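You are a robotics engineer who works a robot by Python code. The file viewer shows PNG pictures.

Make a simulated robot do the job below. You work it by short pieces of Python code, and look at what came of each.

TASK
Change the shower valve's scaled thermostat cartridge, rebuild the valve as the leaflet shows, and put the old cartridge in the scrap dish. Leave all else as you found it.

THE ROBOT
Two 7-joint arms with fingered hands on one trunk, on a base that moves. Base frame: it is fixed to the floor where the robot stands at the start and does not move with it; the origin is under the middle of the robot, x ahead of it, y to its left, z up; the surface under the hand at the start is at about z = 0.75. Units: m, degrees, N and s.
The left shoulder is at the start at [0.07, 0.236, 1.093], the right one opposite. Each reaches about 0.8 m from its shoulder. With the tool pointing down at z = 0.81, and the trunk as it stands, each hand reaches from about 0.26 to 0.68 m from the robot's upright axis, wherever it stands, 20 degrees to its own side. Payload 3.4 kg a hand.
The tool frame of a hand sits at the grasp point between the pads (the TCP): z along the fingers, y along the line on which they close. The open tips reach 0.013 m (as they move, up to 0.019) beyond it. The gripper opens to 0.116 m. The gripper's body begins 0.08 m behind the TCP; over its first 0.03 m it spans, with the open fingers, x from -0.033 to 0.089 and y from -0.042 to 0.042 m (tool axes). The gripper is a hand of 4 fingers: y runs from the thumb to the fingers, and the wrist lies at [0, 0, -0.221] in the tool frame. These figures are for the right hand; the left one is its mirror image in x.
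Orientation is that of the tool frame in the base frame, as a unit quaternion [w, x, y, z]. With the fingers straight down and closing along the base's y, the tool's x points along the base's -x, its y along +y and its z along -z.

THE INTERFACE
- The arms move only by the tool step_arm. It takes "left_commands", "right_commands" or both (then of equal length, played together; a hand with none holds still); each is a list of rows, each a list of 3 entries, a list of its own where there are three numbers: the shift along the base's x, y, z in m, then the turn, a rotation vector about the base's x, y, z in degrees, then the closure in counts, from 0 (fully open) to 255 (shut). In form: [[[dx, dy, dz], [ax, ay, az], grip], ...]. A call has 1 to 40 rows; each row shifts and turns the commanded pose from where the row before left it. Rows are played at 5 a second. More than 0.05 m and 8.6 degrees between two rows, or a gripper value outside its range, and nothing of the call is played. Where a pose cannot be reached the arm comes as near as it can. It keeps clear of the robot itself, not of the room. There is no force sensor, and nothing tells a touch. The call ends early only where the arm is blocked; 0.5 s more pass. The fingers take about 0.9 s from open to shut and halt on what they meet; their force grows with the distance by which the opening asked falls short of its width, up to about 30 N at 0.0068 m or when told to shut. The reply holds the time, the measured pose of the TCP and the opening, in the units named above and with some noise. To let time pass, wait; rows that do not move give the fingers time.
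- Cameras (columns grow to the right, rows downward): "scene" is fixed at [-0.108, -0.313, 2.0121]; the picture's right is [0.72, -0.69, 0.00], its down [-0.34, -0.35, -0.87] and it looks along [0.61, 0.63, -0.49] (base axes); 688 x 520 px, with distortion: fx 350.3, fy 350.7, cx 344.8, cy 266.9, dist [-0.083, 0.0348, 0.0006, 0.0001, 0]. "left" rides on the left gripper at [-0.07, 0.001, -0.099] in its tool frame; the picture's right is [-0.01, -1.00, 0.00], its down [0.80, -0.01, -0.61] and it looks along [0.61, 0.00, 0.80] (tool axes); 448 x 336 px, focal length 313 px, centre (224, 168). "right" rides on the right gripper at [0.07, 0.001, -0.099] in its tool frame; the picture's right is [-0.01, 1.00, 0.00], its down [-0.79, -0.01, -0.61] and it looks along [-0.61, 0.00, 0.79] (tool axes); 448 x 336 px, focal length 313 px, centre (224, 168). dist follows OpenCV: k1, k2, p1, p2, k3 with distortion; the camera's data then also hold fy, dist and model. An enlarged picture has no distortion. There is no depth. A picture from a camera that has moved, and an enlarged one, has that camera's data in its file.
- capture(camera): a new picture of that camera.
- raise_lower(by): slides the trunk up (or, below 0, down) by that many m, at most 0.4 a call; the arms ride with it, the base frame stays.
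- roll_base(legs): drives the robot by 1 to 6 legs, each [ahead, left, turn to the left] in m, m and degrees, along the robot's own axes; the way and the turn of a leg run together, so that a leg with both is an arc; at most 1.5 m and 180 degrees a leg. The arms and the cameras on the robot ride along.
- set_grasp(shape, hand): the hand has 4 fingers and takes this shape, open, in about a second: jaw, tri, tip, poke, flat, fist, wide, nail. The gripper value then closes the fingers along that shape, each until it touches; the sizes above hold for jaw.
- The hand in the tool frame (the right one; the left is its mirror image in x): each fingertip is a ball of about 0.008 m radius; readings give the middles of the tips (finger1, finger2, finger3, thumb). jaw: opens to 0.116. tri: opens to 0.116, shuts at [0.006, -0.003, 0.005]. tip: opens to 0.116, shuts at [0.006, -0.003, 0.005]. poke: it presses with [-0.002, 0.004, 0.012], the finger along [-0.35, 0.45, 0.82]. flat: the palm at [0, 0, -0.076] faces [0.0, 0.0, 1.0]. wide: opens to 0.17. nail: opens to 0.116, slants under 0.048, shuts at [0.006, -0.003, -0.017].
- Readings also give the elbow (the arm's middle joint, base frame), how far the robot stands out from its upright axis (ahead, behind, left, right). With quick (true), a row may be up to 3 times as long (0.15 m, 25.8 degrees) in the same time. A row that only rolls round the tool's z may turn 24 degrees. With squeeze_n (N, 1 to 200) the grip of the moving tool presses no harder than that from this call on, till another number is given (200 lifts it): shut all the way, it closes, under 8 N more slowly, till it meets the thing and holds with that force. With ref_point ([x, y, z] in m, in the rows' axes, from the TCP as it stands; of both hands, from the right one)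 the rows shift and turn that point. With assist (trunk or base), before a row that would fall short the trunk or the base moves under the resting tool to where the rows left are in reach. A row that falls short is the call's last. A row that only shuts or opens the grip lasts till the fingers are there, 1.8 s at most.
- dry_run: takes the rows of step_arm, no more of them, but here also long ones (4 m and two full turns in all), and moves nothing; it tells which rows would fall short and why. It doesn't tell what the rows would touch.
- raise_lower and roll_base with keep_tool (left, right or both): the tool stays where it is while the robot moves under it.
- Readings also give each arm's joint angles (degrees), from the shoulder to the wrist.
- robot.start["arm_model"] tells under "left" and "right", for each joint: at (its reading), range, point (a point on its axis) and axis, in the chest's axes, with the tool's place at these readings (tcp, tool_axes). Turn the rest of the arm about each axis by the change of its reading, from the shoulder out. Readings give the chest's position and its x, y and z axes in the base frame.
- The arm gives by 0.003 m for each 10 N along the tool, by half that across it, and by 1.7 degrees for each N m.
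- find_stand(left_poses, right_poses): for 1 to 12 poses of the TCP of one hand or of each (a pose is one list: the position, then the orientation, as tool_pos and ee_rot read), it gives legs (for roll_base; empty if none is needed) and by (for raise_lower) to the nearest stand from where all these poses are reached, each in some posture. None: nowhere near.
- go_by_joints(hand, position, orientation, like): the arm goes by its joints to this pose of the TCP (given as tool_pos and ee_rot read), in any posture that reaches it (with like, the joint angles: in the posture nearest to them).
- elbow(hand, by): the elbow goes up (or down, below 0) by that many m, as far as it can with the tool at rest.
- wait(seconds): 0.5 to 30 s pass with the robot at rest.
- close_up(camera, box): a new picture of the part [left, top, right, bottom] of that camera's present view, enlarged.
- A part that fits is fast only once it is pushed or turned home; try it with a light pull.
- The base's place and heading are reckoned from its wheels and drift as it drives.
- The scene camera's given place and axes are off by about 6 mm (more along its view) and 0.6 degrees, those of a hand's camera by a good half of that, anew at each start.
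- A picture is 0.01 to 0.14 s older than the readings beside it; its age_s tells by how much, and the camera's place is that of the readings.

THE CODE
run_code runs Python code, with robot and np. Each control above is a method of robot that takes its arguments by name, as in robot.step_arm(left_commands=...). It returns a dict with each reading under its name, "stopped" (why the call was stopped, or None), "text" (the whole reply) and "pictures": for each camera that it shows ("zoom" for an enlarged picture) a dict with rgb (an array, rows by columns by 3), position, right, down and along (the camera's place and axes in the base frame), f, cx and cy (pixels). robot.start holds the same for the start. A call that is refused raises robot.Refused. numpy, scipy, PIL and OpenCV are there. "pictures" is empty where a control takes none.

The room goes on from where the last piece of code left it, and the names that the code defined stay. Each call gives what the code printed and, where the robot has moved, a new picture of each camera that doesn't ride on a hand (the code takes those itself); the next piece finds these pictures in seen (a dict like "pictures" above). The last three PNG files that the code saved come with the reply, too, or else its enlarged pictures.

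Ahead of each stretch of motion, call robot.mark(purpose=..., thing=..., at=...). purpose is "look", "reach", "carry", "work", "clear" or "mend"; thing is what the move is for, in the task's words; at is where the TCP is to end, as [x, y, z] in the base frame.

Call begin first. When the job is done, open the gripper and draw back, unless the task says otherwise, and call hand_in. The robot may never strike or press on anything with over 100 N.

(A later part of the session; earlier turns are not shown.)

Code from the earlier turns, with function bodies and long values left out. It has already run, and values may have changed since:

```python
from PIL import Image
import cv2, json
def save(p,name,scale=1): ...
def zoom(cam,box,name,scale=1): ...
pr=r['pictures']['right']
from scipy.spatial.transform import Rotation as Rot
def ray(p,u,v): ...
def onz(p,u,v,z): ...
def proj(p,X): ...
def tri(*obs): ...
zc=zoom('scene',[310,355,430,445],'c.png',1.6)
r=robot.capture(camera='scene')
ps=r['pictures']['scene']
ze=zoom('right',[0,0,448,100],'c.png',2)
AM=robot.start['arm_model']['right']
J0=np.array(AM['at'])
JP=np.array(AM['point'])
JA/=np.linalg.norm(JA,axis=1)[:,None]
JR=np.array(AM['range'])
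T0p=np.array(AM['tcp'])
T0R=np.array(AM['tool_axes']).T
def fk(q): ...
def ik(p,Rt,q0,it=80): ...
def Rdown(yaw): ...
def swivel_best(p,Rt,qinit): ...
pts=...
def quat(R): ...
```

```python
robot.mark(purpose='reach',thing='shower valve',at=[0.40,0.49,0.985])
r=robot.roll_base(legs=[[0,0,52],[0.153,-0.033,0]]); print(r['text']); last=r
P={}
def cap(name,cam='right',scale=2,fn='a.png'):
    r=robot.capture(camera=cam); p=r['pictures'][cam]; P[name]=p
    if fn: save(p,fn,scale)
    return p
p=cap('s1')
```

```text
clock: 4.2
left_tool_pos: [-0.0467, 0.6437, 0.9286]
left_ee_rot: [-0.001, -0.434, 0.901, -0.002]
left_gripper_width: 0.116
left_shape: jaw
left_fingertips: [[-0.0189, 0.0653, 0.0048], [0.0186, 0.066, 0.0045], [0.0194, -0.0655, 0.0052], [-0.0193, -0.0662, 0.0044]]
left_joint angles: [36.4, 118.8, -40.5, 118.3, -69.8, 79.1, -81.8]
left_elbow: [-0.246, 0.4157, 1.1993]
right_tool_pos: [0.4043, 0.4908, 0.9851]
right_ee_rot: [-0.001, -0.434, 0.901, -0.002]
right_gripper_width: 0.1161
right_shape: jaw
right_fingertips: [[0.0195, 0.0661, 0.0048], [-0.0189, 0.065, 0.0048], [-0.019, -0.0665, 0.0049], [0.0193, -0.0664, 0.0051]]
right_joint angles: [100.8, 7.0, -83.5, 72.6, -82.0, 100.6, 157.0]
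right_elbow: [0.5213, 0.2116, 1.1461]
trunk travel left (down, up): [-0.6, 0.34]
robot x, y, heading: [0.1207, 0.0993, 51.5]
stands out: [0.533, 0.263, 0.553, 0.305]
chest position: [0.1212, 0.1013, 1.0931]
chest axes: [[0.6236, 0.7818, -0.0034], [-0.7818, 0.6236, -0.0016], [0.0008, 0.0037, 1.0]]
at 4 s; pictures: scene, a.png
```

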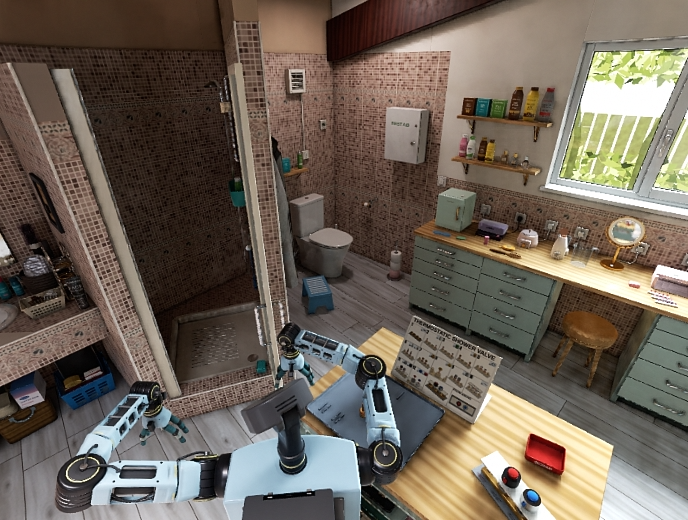

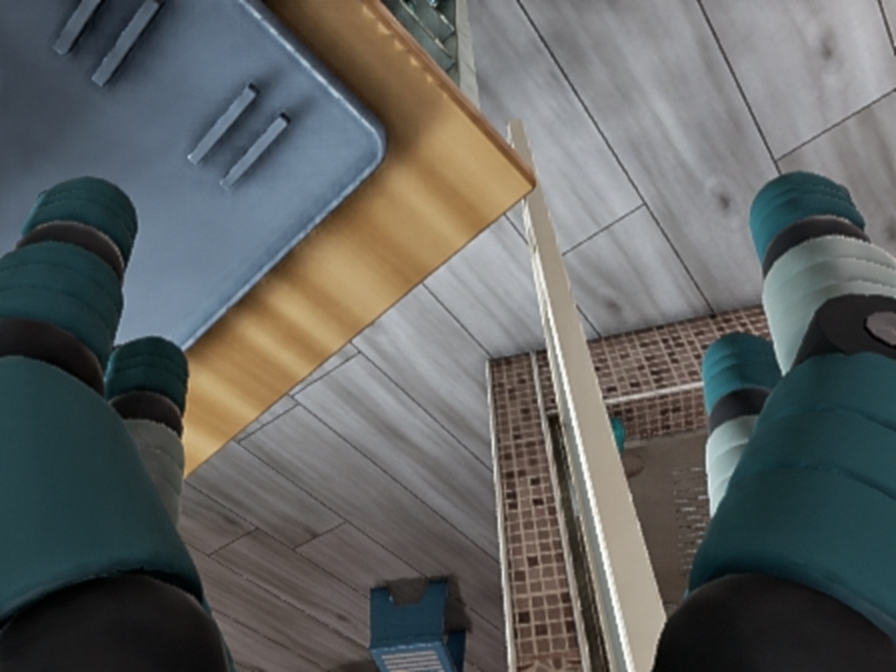

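```python
P['s1z']=zoom('right',[10,0,170,120],'a.png',2)
P['v0']=zoom('scene',[468,445,568,520],'b.png',1.6)
def Rq(q): return Rot.from_quat([q[1],q[2],q[3],q[0]])
from scipy.interpolate import CubicSpline, PchipInterpolator
S=dict(p=np.array(last['right_tool_pos']),R=Rq(last['right_ee_rot']),g=0)   # commanded state
def RD(yaw): return Rot.from_matrix(Rdown(yaw))
def plan(wps,vmax=0.045,wmax=8.0,g=None,gspan=(0,1),ease=True,start=None,vend=None):
    """wps: list of (pos,Rot); smooth path, eased; returns rows"""
    st=start or S
    Ps=np.array([st['p']]+[np.array(w[0],float) for w in wps]); Rs=[st['R']]+[w[1] for w in wps]
    rv=np.array([(r*st['R'].inv()).as_rotvec() for r in Rs])
    seg=np.maximum(np.linalg.norm(np.diff(Ps,axis=0),axis=1)/vmax,np.degrees(np.linalg.norm(np.diff(rv,axis=0),axis=1))/wmax)+1e-6
    t=np.r_[0,np.cumsum(seg)]
    f=PchipInterpolator(t,np.c_[Ps,rv])
    tt=np.linspace(0,t[-1],600); X=f(tt)
    ds=np.maximum(np.linalg.norm(np.diff(X[:,:3],axis=0),axis=1)/vmax,np.degrees(np.linalg.norm(np.diff(X[:,3:],axis=0),axis=1))/wmax)
    s=np.r_[0,np.cumsum(ds+1e-9)]; L=s[-1]
    n=int(np.ceil(L))
    while True:
        n=max(n,1)
        w=np.array([min(1,(i+1)/3 if ease else 1,(n-i)/3 if ease else 1) for i in range(n)])
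        if L/w.sum()*w.max()<=1.0: break
        n+=1
    ss=np.cumsum(w)/w.sum()*L
    Y=f(np.interp(ss,s,tt))
    rows=[]; pp=st['p']; RR=st['R']; g0=st['g']; g1=g0 if g is None else g
    for i,y in enumerate(Y):
        Rn=Rot.from_rotvec(y[3:])*st['R']
        a=np.clip(((i+1)/n-gspan[0])/max(1e-6,gspan[1]-gspan[0]),0,1)
        rows.append([list(map(float,y[:3]-pp)),list(map(float,np.degrees((Rn*RR.inv()).as_rotvec()))),float(round(g0+(g1-g0)*a,1))])
        pp=y[:3]; RR=Rn
    return rows
def after(rows,st=None):
    st=dict(st or S)
    for d,a,g in rows:
        st['p']=st['p']+np.array(d); st['R']=Rot.from_rotvec(np.radians(a))*st['R']; st['g']=g
    return st
def yaw_of(R):
    m=R.as_matrix(); return np.degrees(np.arctan2(-m[0,1],m[1,1]))
def rep(r):
    R=Rq(r['right_ee_rot']); m=R.as_matrix()
    print('t',r['clock'],'stopped',r['stopped'],'pos',np.array(r['right_tool_pos']),'cmd',S['p'],'err mm',np.round(1000*(np.array(r['right_tool_pos'])-S['p']),1),
      'yaw',round(yaw_of(R),1),'rot err',np.round(np.degrees((R*S['R'].inv()).as_rotvec()),2),'w',r['right_gripper_width'],'\n  q',r['right_joint angles'],'elbow',r['right_elbow'],'chest',r['chest position'],'\n  tips',r['right_fingertips'])
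def go(rows,**kw):
    global last,S
    for i in range(0,len(rows),40):
        ch=rows[i:i+40]
        r=robot.step_arm(right_commands=ch,**kw); last=r
        S=after(ch)
        if r['stopped']: print(r['text']); break
    rep(r); return r
rows=plan([([0.60,0.22,0.985],RD(62))])
print(len(rows)); 
rows2=plan([([0.69,-0.02,0.985],RD(67)),([0.70,-0.335,0.975],RD(70))],start=after(rows))
print(robot.dry_run(right_commands=rows+rows2)['text'])
```

```text
10
every row is in reach
right fingertips at the last pose, as now bent (base frame): [[0.631, -0.332, 0.97], [0.644, -0.297, 0.971], [0.768, -0.342, 0.97], [0.755, -0.378, 0.97]]
at 4 s; pictures: scene, a.png, b.png
```

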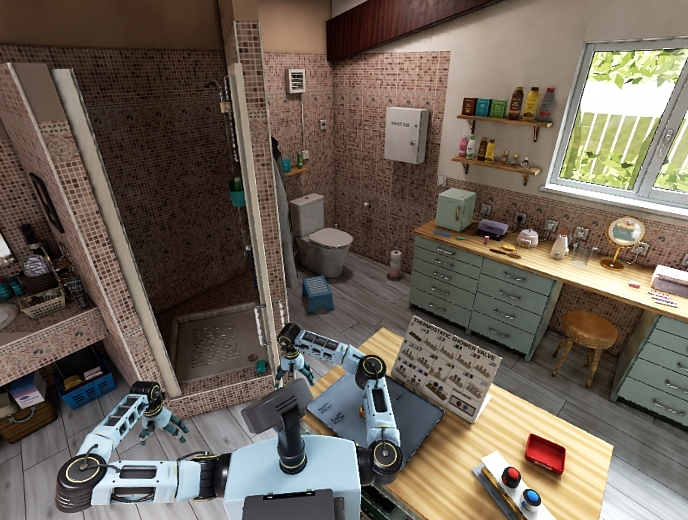

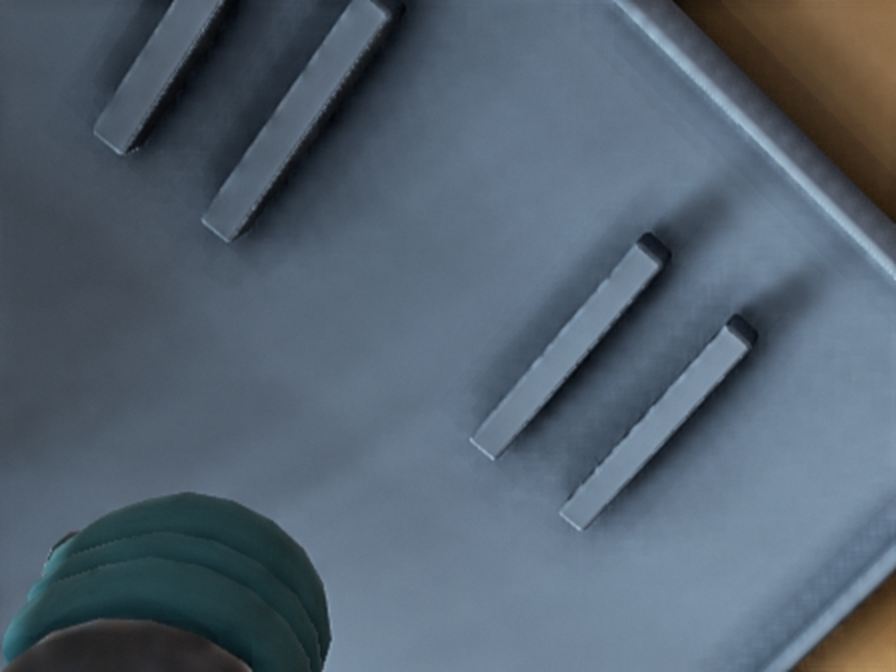

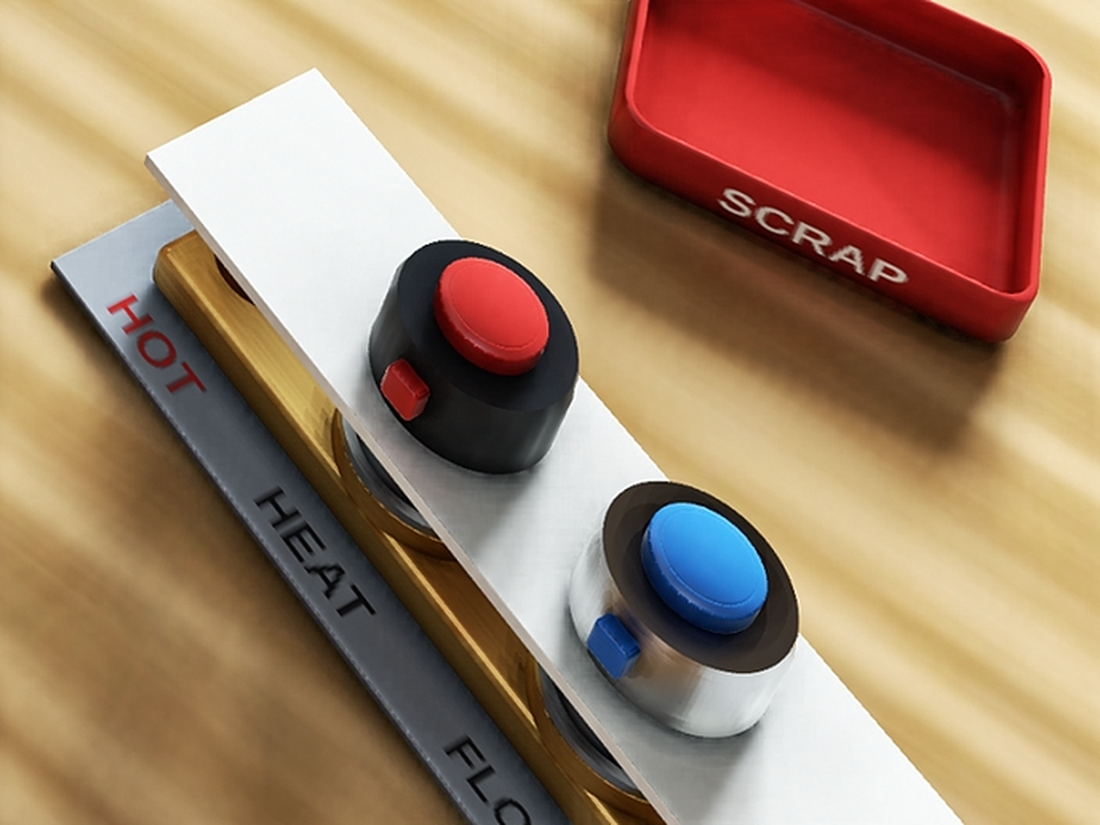

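```python
robot.mark(purpose='reach',thing='knob caps of the shower valve',at=[0.70,-0.335,0.965])
go(plan([([0.62,0.24,0.98],RD(63))]))
p=cap('t1',fn='a.png')
P['t1z']=zoom('right',[124,0,324,150],'b.png',2)
P['t1r']=zoom('right',[288,60,448,180],'x.png',2)
P['t1p']=zoom('right',[40,160,200,280],'x2.png',2)
go(plan([([0.70,-0.03,0.98],RD(67)),([0.70,-0.335,0.965],RD(70))]))
p=cap('v1',fn='c.png')
for f in ('a.png','b.png','c.png'): Image.open(f).save(f)
```

```text
t 7.4 stopped None pos [0.6178 0.2364 0.9827] cmd [0.62 0.24 0.98] err mm [-2.2 -3.6  2.7] yaw 62.9 rot err [ 0.04  0.16 -0.07] w 0.1161 
  q [101.7, 69.9, -82.8, 111.5, -79.3, 105.2, 121.9] elbow [0.614, -0.0581, 1.119] chest [0.1199, 0.0986, 1.0905] 
  tips [[0.0195, 0.0661, 0.0048], [-0.0189, 0.065, 0.0048], [-0.019, -0.0665, 0.0049], [0.0193, -0.0664, 0.0051]]
t 11.8 stopped None pos [ 0.7003 -0.3366  0.9686] cmd [ 0.7   -0.335  0.965] err mm [ 0.3 -1.6  3.6] yaw 70.0 rot err [ 0.23 -0.12 -0.04] w 0.1161 
  q [76.5, 135.2, -74.0, 72.2, -82.6, 98.8, 10.4] elbow [0.4113, -0.256, 1.1367] chest [0.1203, 0.0965, 1.0907] 
  tips [[0.0195, 0.0661, 0.0048], [-0.0189, 0.065, 0.0048], [-0.019, -0.0665, 0.0049], [0.0193, -0.0664, 0.0051]]
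at 12 s; pictures: scene, a.png, b.png, c.png
```

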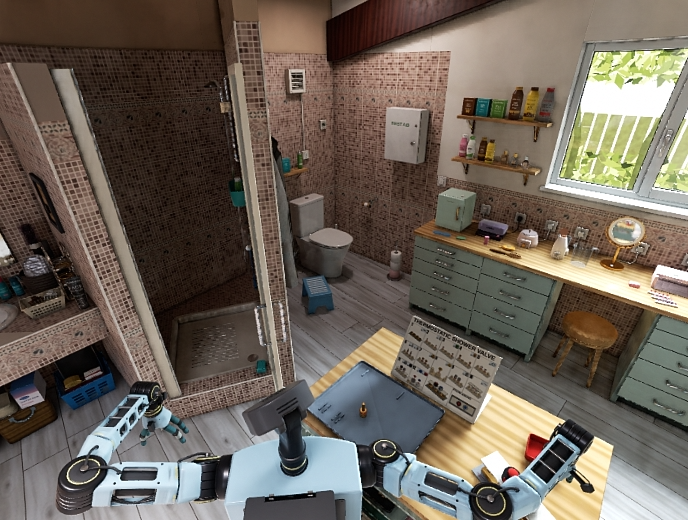

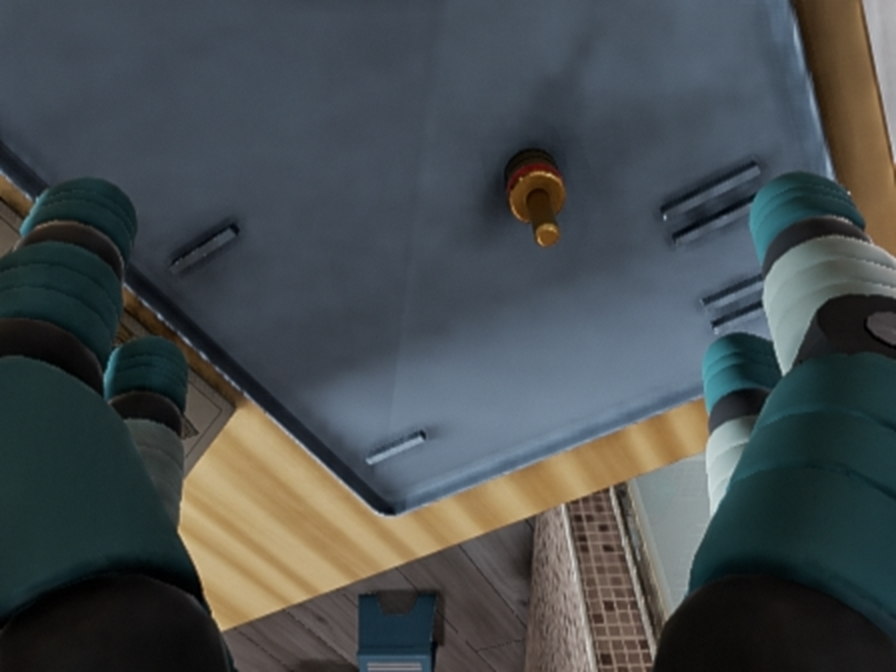

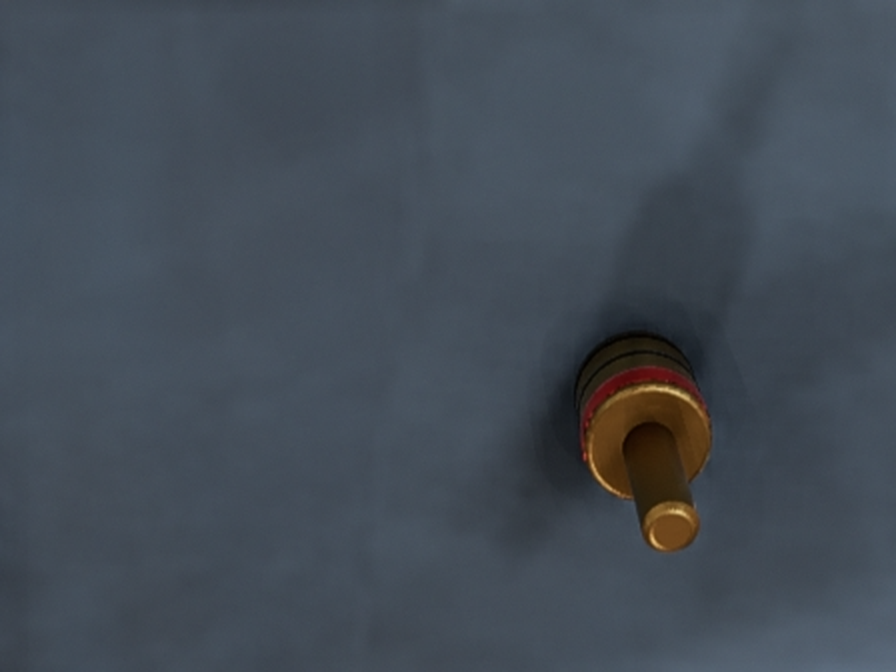

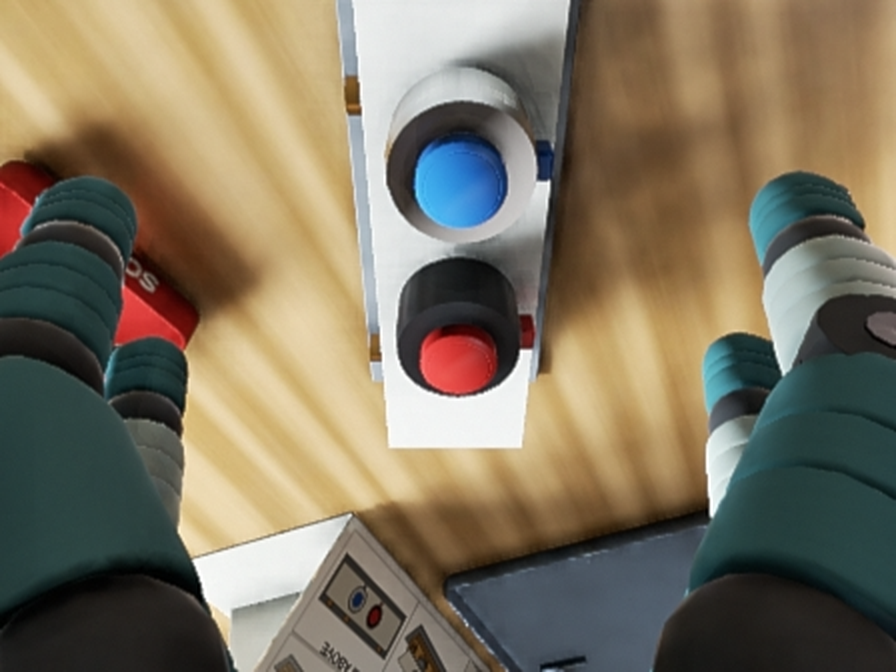

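```python
P['v1b']=zoom('right',[166,25,299,125],'a.png',2)
P['v1r']=zoom('right',[166,125,299,225],'b.png',2)
P['v1s']=zoom('scene',[468,445,568,520],'c.png',1.6)
for k in ('v1','v1b','v1r'): print({a:b for a,b in P[k].items() if a!='rgb'})
```

```text
{'position': array([ 0.6749, -0.4029,  1.0681]), 'right': array([-0.9361,  0.3517, -0.0017]), 'down': array([0.2779, 0.7427, 0.6093]), 'along': array([ 0.2156,  0.5699, -0.793 ]), 'f': 313.2, 'cx': 224.0, 'cy': 168.0, 'age_s': 0.105}
{'position': array([ 0.6749, -0.4029,  1.0681]), 'right': array([-0.9361,  0.3517, -0.0017]), 'down': array([0.2779, 0.7427, 0.6093]), 'along': array([ 0.2156,  0.5699, -0.793 ]), 'f': 1052.3, 'cx': 195.4, 'cy': 480.5, 'age_s': 0.105}
{'position': array([ 0.6749, -0.4029,  1.0681]), 'right': array([-0.9361,  0.3517, -0.0017]), 'down': array([0.2779, 0.7427, 0.6093]), 'along': array([ 0.2156,  0.5699, -0.793 ]), 'f': 1052.3, 'cx': 195.4, 'cy': 144.5, 'age_s': 0.105}
at 12 s; pictures: a.png, b.png, c.png
```

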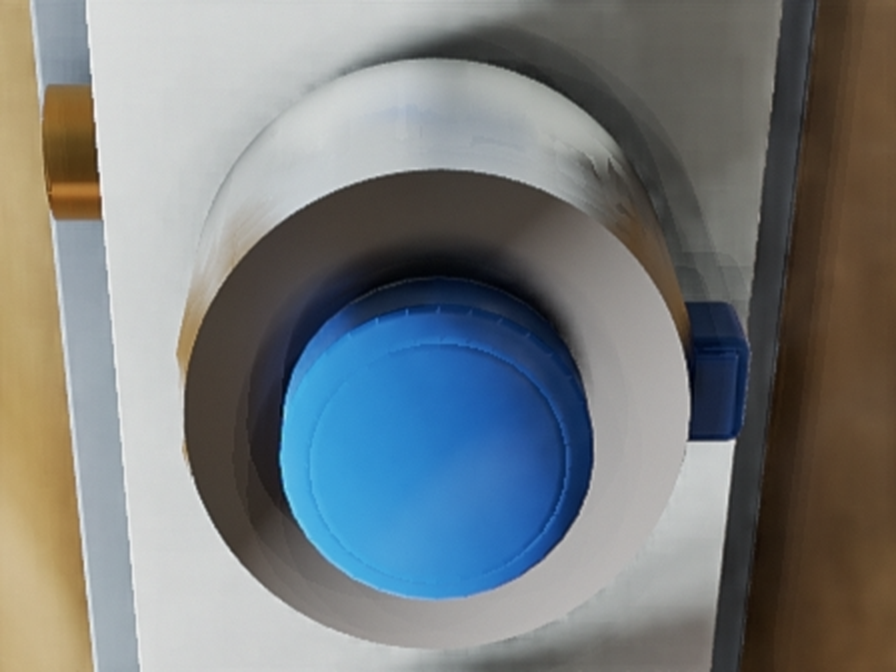

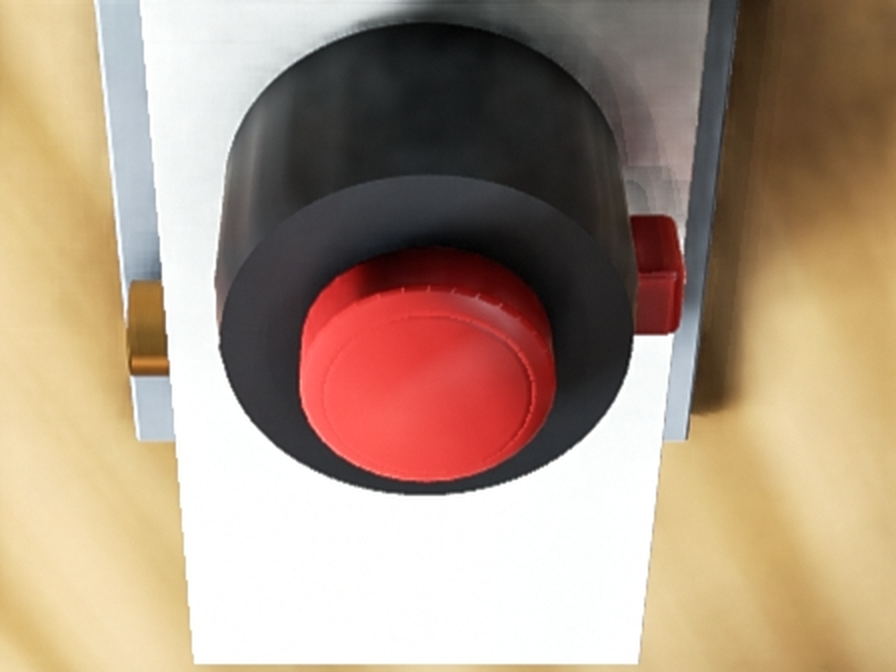

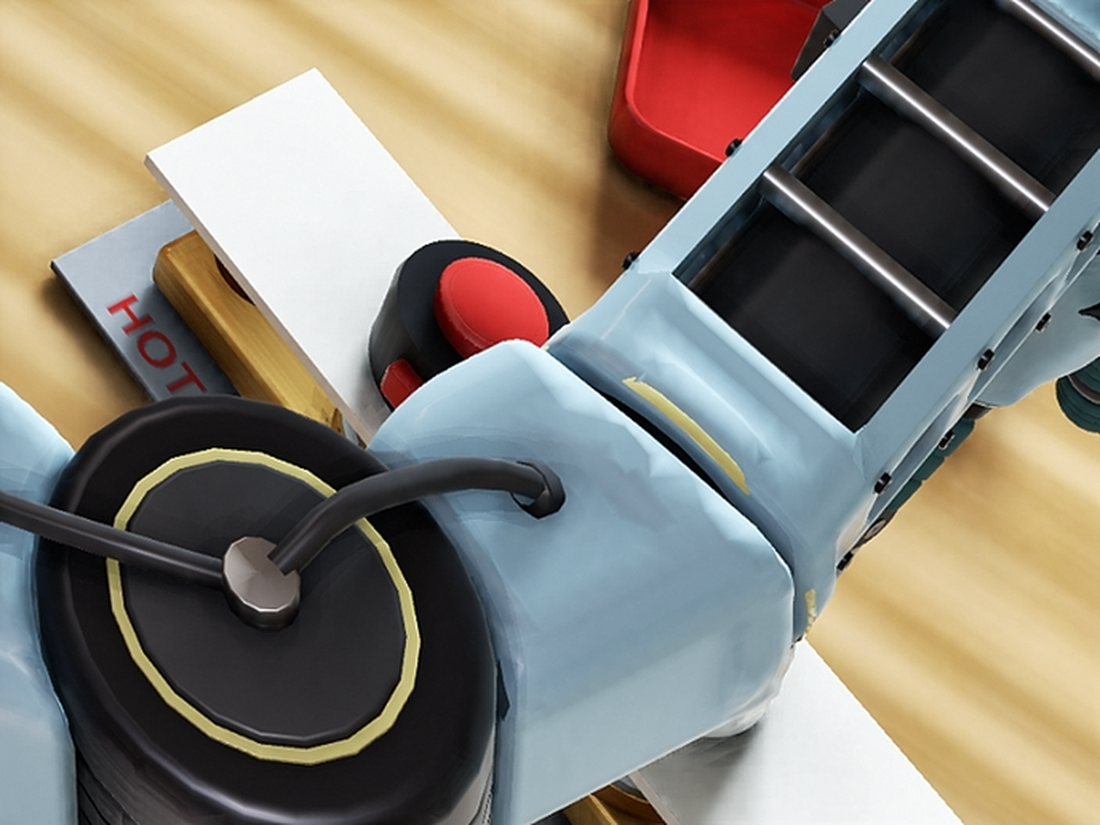

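```python
from scipy.optimize import least_squares
from scipy.ndimage import map_coordinates, gaussian_filter
def circ(c,r,a0=0,a1=360,n=90):
    a=np.radians(np.linspace(a0,a1,n)); return np.c_[c[0]+r*np.cos(a),c[1]+r*np.sin(a),np.full(n,c[2])]
def fitc(p,uv,z):
    X=np.array([onz(p,u,v,z) for u,v in uv])
    A=np.c_[2*X[:,:2],np.ones(len(X))]; s=np.linalg.lstsq(A,(X[:,:2]**2).sum(1),rcond=None)[0]
    r=np.sqrt(s[2]+s[0]**2+s[1]**2)
    return np.array([s[0],s[1],z]),r,np.std(np.linalg.norm(X[:,:2]-s[:2],axis=1)-r)
def edges(p,c,r,w=5,a0=0,a1=360,n=90):
    im=gaussian_filter(p['rgb'].astype(float),(0.8,0.8,0))
    U=proj(p,circ(c,r,a0,a1,n)); U2=proj(p,circ(c,r*1.02,a0,a1,n)); T=np.gradient(U,axis=0); N=np.c_[T[:,1],-T[:,0]]; N/=np.linalg.norm(N,axis=1)[:,None]
    out=[]
    s=np.arange(-w,w+.01,0.25)
    for u,nn in zip(U,N):
        Q=u+s[:,None]*nn-0.5
        if Q.min()<1 or Q[:,0].max()>im.shape[1]-2 or Q[:,1].max()>im.shape[0]-2: continue
        prof=np.stack([map_coordinates(im[...,k],[Q[:,1],Q[:,0]],order=1) for k in range(3)],1)
        g=np.linalg.norm(np.gradient(np.sqrt(prof+10),axis=0),axis=1); g=gaussian_filter(g,1.5); i=g.argmax()
        if 1<i<len(s)-2 and g[i]>0.02: out.append(u+s[i]*nn)
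    return np.array(out)
def refine(p,c,r,ws=(6,3,2),**kw):
    for w in ws:
        E=edges(p,c,r,w,**kw)
        for k in range(4):
            c,r,sd=fitc(p,E,c[2]); X=np.array([onz(p,u,v,c[2]) for u,v in E]); d=np.abs(np.linalg.norm(X[:,:2]-c[:2],axis=1)-r)
            E=E[d<=max(2*sd,5e-5)]
    return c,r,sd,E
def overlay(p,curves,fn,scale=2):
    im=cv2.resize(p['rgb'].astype(np.uint8),None,fx=scale,fy=scale,interpolation=cv2.INTER_CUBIC)
    for X in curves:
        for u in proj(p,np.atleast_2d(X)): cv2.circle(im,(int(u[0]*scale*16-8),int(u[1]*scale*16-8)),14,(0,255,0),-1,cv2.LINE_AA,4)
    Image.fromarray(im).save(fn)
for z in (0.85,0.86,0.87):
    cb,rb,_=fitc(P['v1b'],np.array([(184,405),(691,405),(440,169),(437,648)])/2,z); cb,rb,sb,Eb=refine(P['v1b'],cb,rb)
    cr,rr,_=fitc(P['v1r'],np.array([(220,335),(633,335),(428,175),(427,495)])/2,z); cr,rr,sr,Er=refine(P['v1r'],cr,rr)
    print(z,'hand',cb,round(rb,5),round(sb,5),cr,round(rr,5),round(sr,5),'gap',np.linalg.norm(cb-cr),np.degrees(np.arctan2(*(cr-cb)[1::-1])))
    c1,r1,_=fitc(P['v0'],np.array([(603,540),(660,482),(799,610),(742,672)])/1.6,z); c1,r1,s1,E1=refine(P['v0'],c1,r1)
    c2,r2,_=fitc(P['v0'],np.array([(394,290),(455,240),(578,355),(520,408)])/1.6,z); c2,r2,s2,E2=refine(P['v0'],c2,r2)
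    print('   scene',c1,round(r1,5),round(s1,5),c2,round(r2,5),round(s2,5),'gap',np.linalg.norm(c1-c2),np.degrees(np.arctan2(*(c2-c1)[1::-1])))
overlay(P['v0'],[circ(c1,r1),circ(c2,r2)],'a.png',1.6); overlay(P['v1b'],[circ(cb,rb)],'b.png')
```

```text
0.85 hand [ 0.7036 -0.3134  0.85  ] 0.02755 6e-05 [ 0.733  -0.2358  0.85  ] 0.02741 4e-05 gap 0.08296658631525573 69.23818522027092
   scene [ 0.7233 -0.3112  0.85  ] 0.02693 9e-05 [ 0.7521 -0.2348  0.85  ] 0.02702 9e-05 gap 0.08166237510263631 69.35395337271243
0.86 hand [ 0.7023 -0.3175  0.86  ] 0.02629 6e-05 [ 0.7303 -0.2434  0.86  ] 0.02615 4e-05 gap 0.07916252458599086 69.23818522026829
   scene [ 0.7161 -0.3112  0.86  ] 0.0267 9e-05 [ 0.7447 -0.2355  0.86  ] 0.02679 9e-05 gap 0.08095966126473018 69.35395337270955
0.87 hand [ 0.7009 -0.3216  0.87  ] 0.02502 6e-05 [ 0.7277 -0.2511  0.87  ] 0.02489 4e-05 gap 0.0753584628567315 69.23818522026464
   scene [ 0.709  -0.3113  0.87  ] 0.02646 8e-05 [ 0.7373 -0.2362  0.87  ] 0.02656 9e-05 gap 0.08025694742682553 69.35395337270465
at 12 s; pictures: a.png, b.png
```

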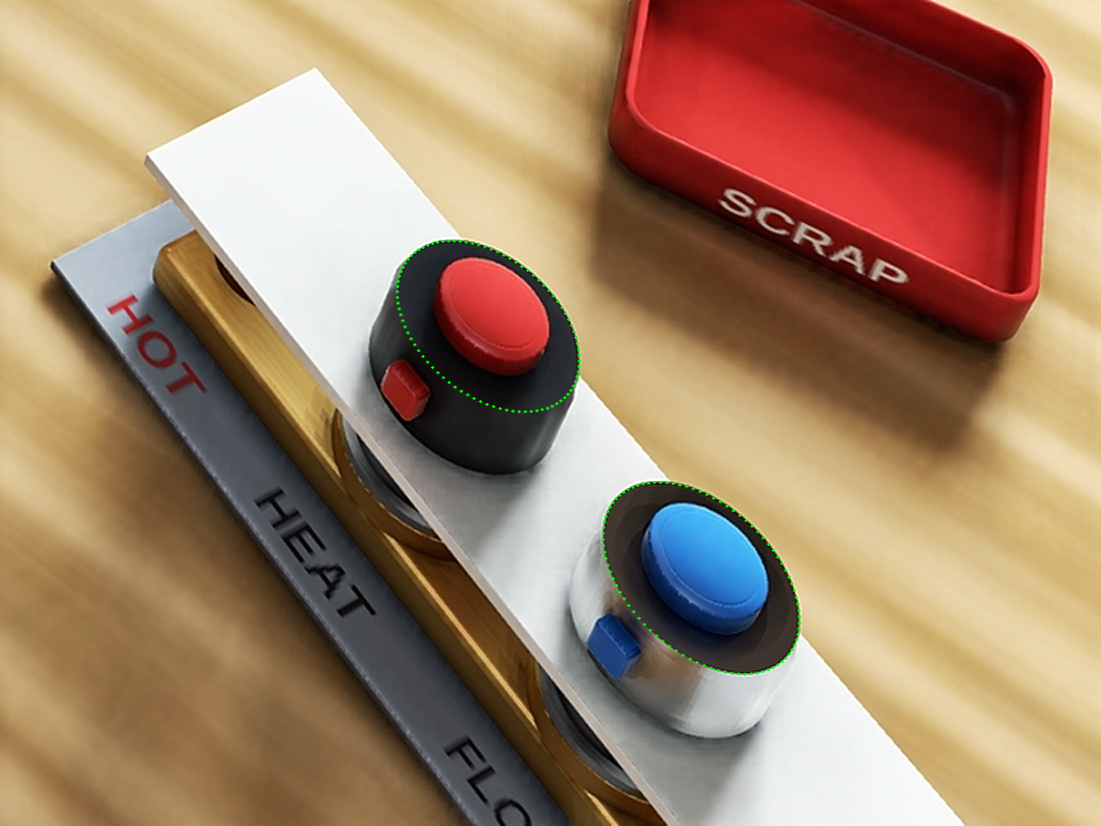

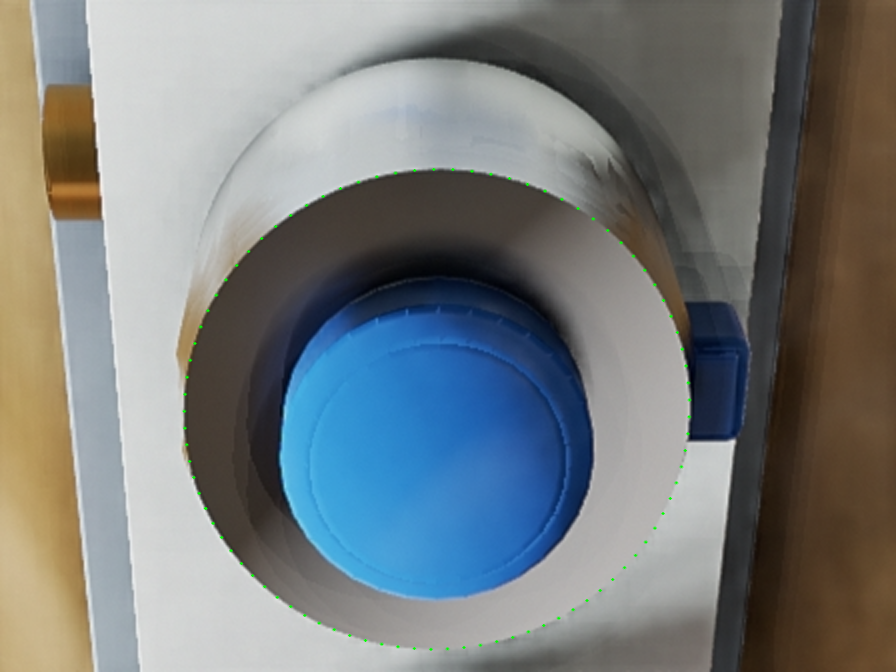

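```python
def fitaxis(p,uv,xy,z0,r0):
    def res(x):
        X=np.array([onz(p,u,v,x[0]) for u,v in uv]); return (np.linalg.norm(X[:,:2]-xy[:2],axis=1)-x[1])*1000
    s=least_squares(res,[z0,r0]); return s.x,np.round(s.fun,2)
z=0.855
cb,rb,_=fitc(P['v1b'],Eb,z); cr,rr,_=fitc(P['v1r'],Er,z); print(cb,rb,cr,rr)
print('cap flat',fitaxis(P['v1r'],np.array([(322,392),(531,392),(427,315)])/2,cr,.865,.012))
print('cap shoulder',fitaxis(P['v1r'],np.array([(301,375),(554,375),(427,286),(370,297),(483,295)])/2,cr,.865,.015))
print('cap foot',fitaxis(P['v1r'],np.array([(301,340),(553,340),(427,246)])/2,cr,.855,.015))
print('knob foot',fitaxis(P['v1r'],np.array([(428,22),(300,66),(560,70),(235,145),(620,155)])/2,cr,.825,.028))
print('bcap flat',fitaxis(P['v1b'],np.array([(310,460),(567,460),(438,344)])/2,cb,.865,.012))
print('bcap shoulder',fitaxis(P['v1b'],np.array([(280,452),(594,452),(438,306),(437,600)])/2,cb,.865,.015))
print('bknob foot',fitaxis(P['v1b'],np.array([(438,57),(300,100),(570,100),(215,195),(655,195)])/2,cb,.825,.028))
def tipsW(r): return np.array(r['right_tool_pos'])+Rq(r['right_ee_rot']).apply(np.array(r['right_fingertips']))
def sphere_outline(p,c,rad,n=60):
    d=c-p['position']; L=np.linalg.norm(d); d=d/L; a=np.cross(d,[0,0,1.]); a/=np.linalg.norm(a); b=np.cross(d,a)
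    t=np.linspace(0,2*np.pi,n); return c-d*rad**2/L+rad*np.sqrt(1-rad**2/L**2)*(np.cos(t)[:,None]*a+np.sin(t)[:,None]*b)
TW=tipsW(last)
P['tl']=zoom('right',[0,80,160,200],'x.png',2); P['tr']=zoom('right',[288,80,448,200],'x.png',2)
overlay(P['tl'],[sphere_outline(P['tl'],t,0.008) for t in TW],'a.png'); overlay(P['tr'],[sphere_outline(P['tr'],t,0.008) for t in TW],'b.png')
```

```text
[ 0.7029 -0.3154  0.855 ] 0.02691901852163159 [ 0.7316 -0.2396  0.855 ] 0.026776062183218343
cap flat (array([0.8656, 0.0132]), array([ 0.16, -0.15, -0.01]))
cap shoulder (array([0.8635, 0.0161]), array([ 0.02, -0.02, -0.02, -0.02,  0.04]))
cap foot (array([0.8557, 0.0164]), array([-0.02,  0.02,  0.  ]))
knob foot (array([0.8215, 0.0282]), array([ 0.49, -0.49, -0.15, -0.14,  0.29]))
bcap flat (array([0.8656, 0.0132]), array([ 0.01, -0.01, -0.  ]))
bcap shoulder (array([0.8633, 0.0162]), array([ 0.15, -0.1 , -0.03, -0.02]))
bknob foot (array([0.8222, 0.0289]), array([ 0.17, -0.1 , -0.11, -0.08,  0.12]))
at 12 s; pictures: x.png, a.png, b.png
```

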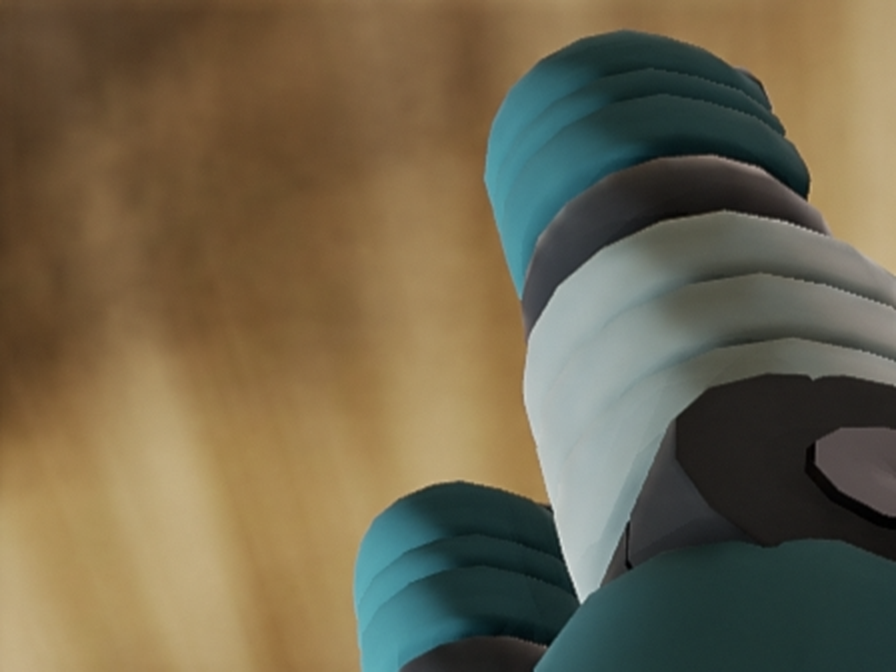

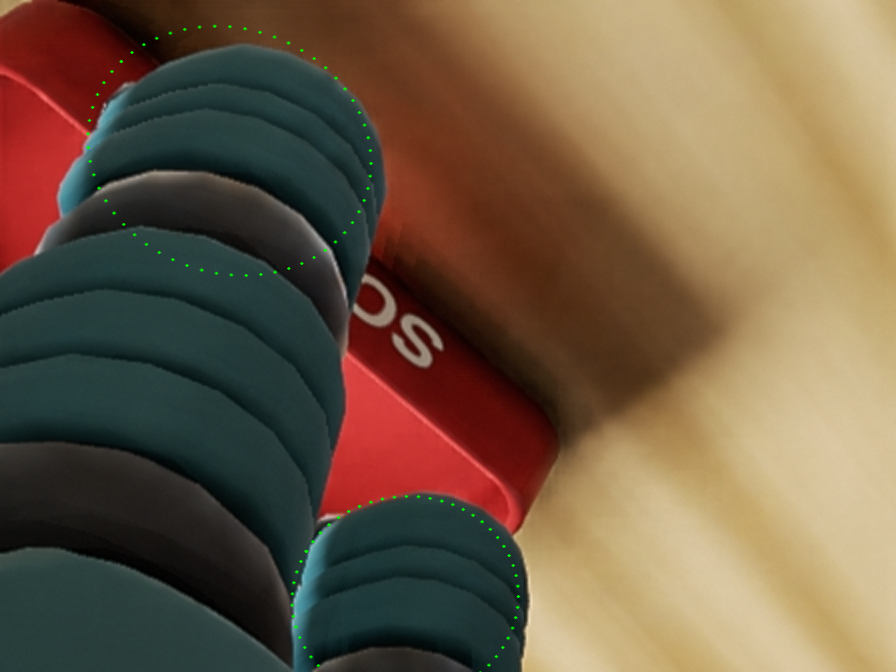

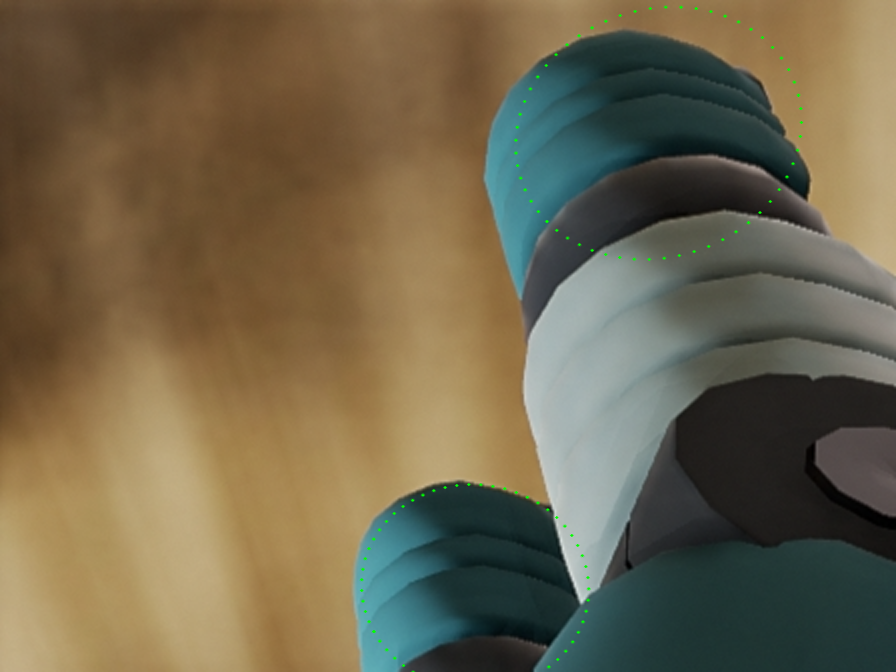

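```python
def sync():
    S['p']=np.array(last['right_tool_pos']); 
def G(w): return float(np.clip(255*(1-w/0.116),0,255))
YV=69.3
sync()
robot.mark(purpose='reach',thing='blue cap',at=[0.7029,-0.3154,0.868])
go(plan([([0.7029,-0.3154,0.895],RD(YV))],vmax=0.03,g=G(0.05)))
cap('v2',fn='a.png')
def zoom_at(name,X,half,cam='right',fn='b.png',scale=2,base=None):
    p=robot.capture(camera=cam)['pictures'][cam]
    u=proj(p,X)
    if p.get('dist') is not None:
        d=np.array(X)-p['position']; pc=np.array([d@p['right'],d@p['down'],d@p['along']])
        u=cv2.projectPoints(pc[None],np.zeros(3),np.zeros(3),np.array([[p['f'],0,p['cx']],[0,p['fy'],p['cy']],[0,0,1]]),np.array(p['dist']))[0][0,0]
    H,W=p['rgb'].shape[:2]; hy=half*H/W
    l=np.clip(u[0]-half,0,W-2*half); t=np.clip(u[1]-hy,0,H-2*hy)
    z=robot.close_up(camera=cam,box=[int(l),int(t),int(l+2*half),int(t+2*hy)])['pictures']['zoom']; P[name]=z
    if fn: save(z,fn,scale)
    return z
zoom_at('v2b',cb,100,fn='b.png'); zoom_at('v2r',cr,70,fn='c.png')
for z in (0.853,0.855,0.857):
    for k,E,c in (('b',Eb,cb),('r',Er,cr)):
        c1,r1,_=fitc(P['v1'+k],E,z); c2,r2,s2,E2=refine(P['v2'+k],c1,r1,ws=(10,5,2)); print(z,k,c1,round(r1,5),c2,round(r2,5),round(s2,5),len(E2))
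```

```text
t 13.1 stopped None pos [ 0.7004 -0.3159  0.8913] cmd [ 0.7029 -0.3154  0.895 ] err mm [-2.5 -0.5 -3.7] yaw 69.3 rot err [ 0.13 -0.19  0.02] w 0.0511 
  q [82.9, 136.7, -86.5, 80.7, -84.5, 89.3, 16.2] elbow [0.3993, -0.264, 1.1156] chest [0.1196, 0.0982, 1.0896] 
  tips [[0.019, 0.033, 0.0058], [-0.0193, 0.0342, 0.0048], [-0.0185, -0.0342, 0.0046], [0.0188, -0.0331, 0.0054]]
0.853 b [ 0.7032 -0.3146  0.853 ] 0.02717 [ 0.7035 -0.3136  0.853 ] 0.02758 6e-05 75
0.853 r [ 0.7322 -0.2381  0.853 ] 0.02703 [ 0.733 -0.236  0.853] 0.02747 5e-05 69
0.855 b [ 0.7029 -0.3154  0.855 ] 0.02692 [ 0.7031 -0.3146  0.855 ] 0.02718 5e-05 74
0.855 r [ 0.7316 -0.2396  0.855 ] 0.02678 [ 0.7322 -0.2381  0.855 ] 0.02707 4e-05 68
0.857 b [ 0.7027 -0.3162  0.857 ] 0.02667 [ 0.7027 -0.3155  0.857 ] 0.02679 6e-05 79
0.857 r [ 0.7311 -0.2412  0.857 ] 0.02652 [ 0.7314 -0.2401  0.857 ] 0.02667 4e-05 69
at 13 s; pictures: scene, a.png, b.png, c.png
```

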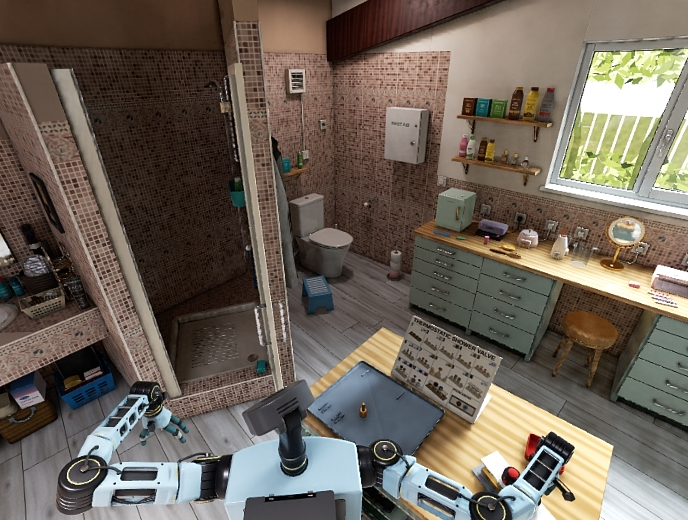

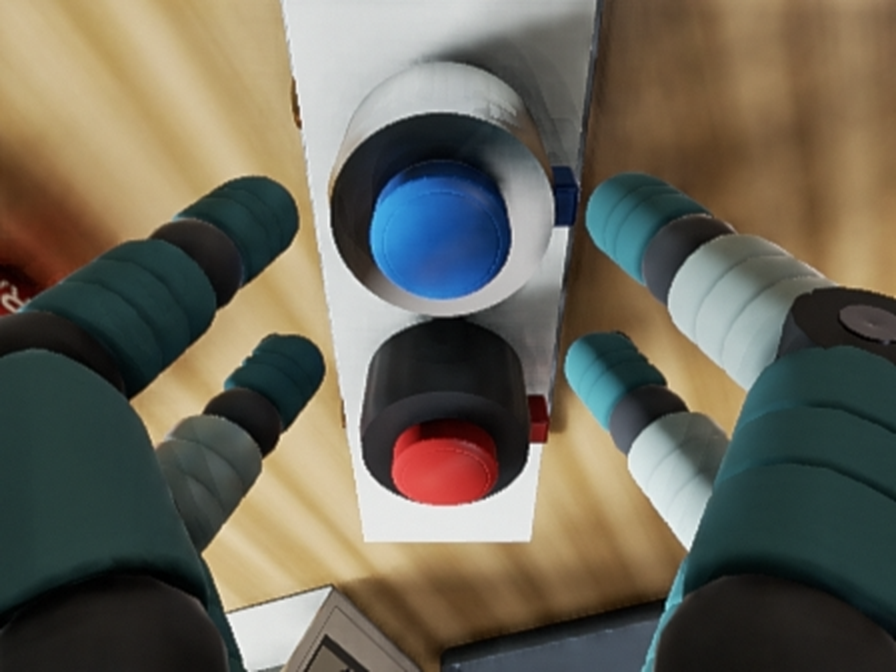

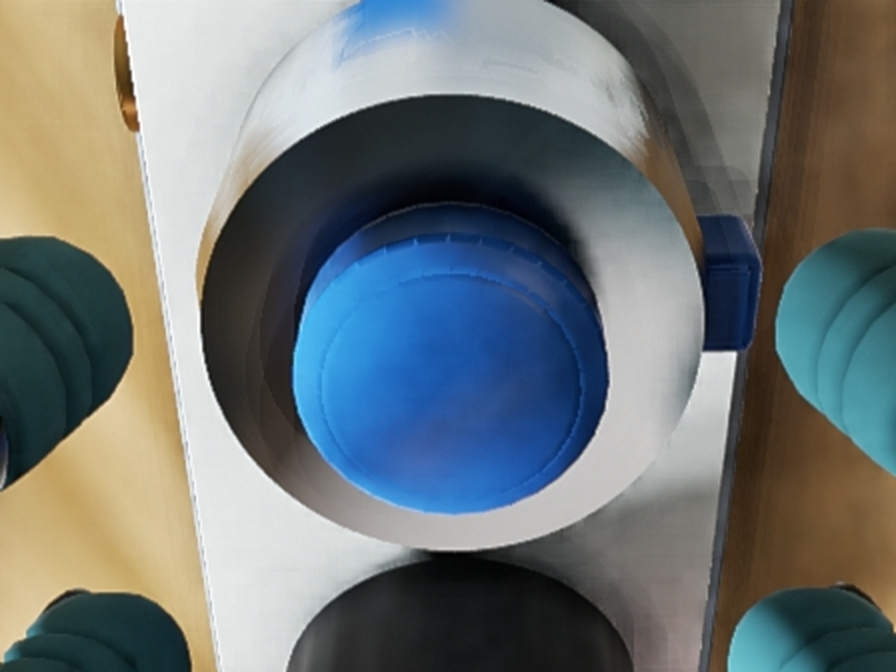

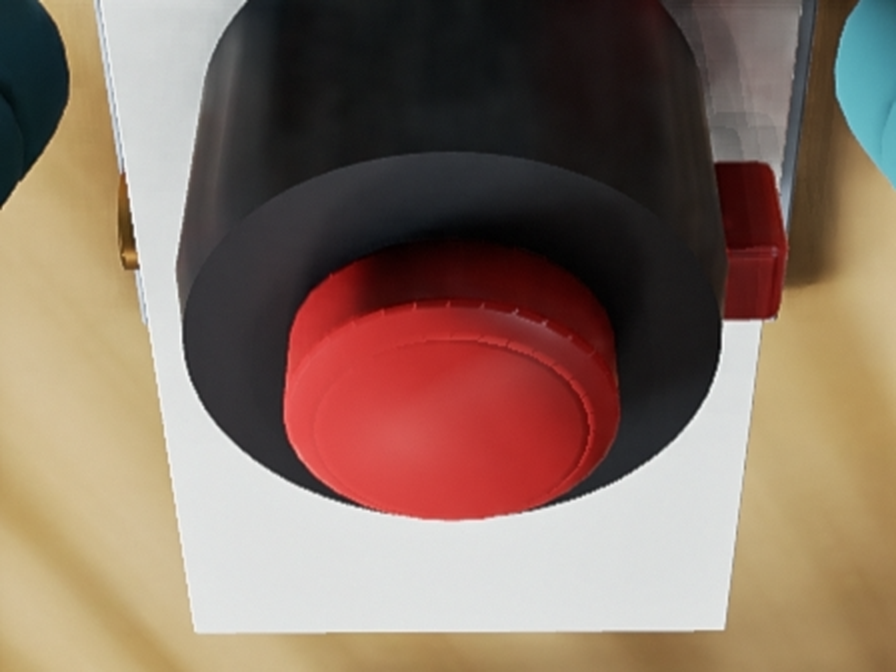

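```python
TW=tipsW(last)
p=P['v2t']=zoom('right',[100,70,340,250],'x.png',2)
overlay(p,[sphere_outline(p,t,0.008) for t in TW],'a.png',3)
zoom('right',[105,80,175,132],'x.png',2); 
P['v2tl']=zoom('right',[90,80,190,155],'x.png',2); overlay(P['v2tl'],[sphere_outline(p,t,0.008) for t in TW],'b.png',2)
P['v2tr']=zoom('right',[255,80,355,155],'x.png',2); overlay(P['v2tr'],[sphere_outline(p,t,0.008) for t in TW],'c.png',2)
for f in ('a.png','b.png','c.png'): Image.open(f).save(f)
for i in range(3):
    r=robot.capture(camera='right'); print(r['pictures']['right']['position'], r.get('right_tool_pos'))
```

```text
[ 0.6757 -0.3805  0.9926] None
[ 0.6757 -0.3805  0.9926] None
[ 0.6757 -0.3805  0.9926] None
at 13 s; pictures: a.png, b.png, c.png
```

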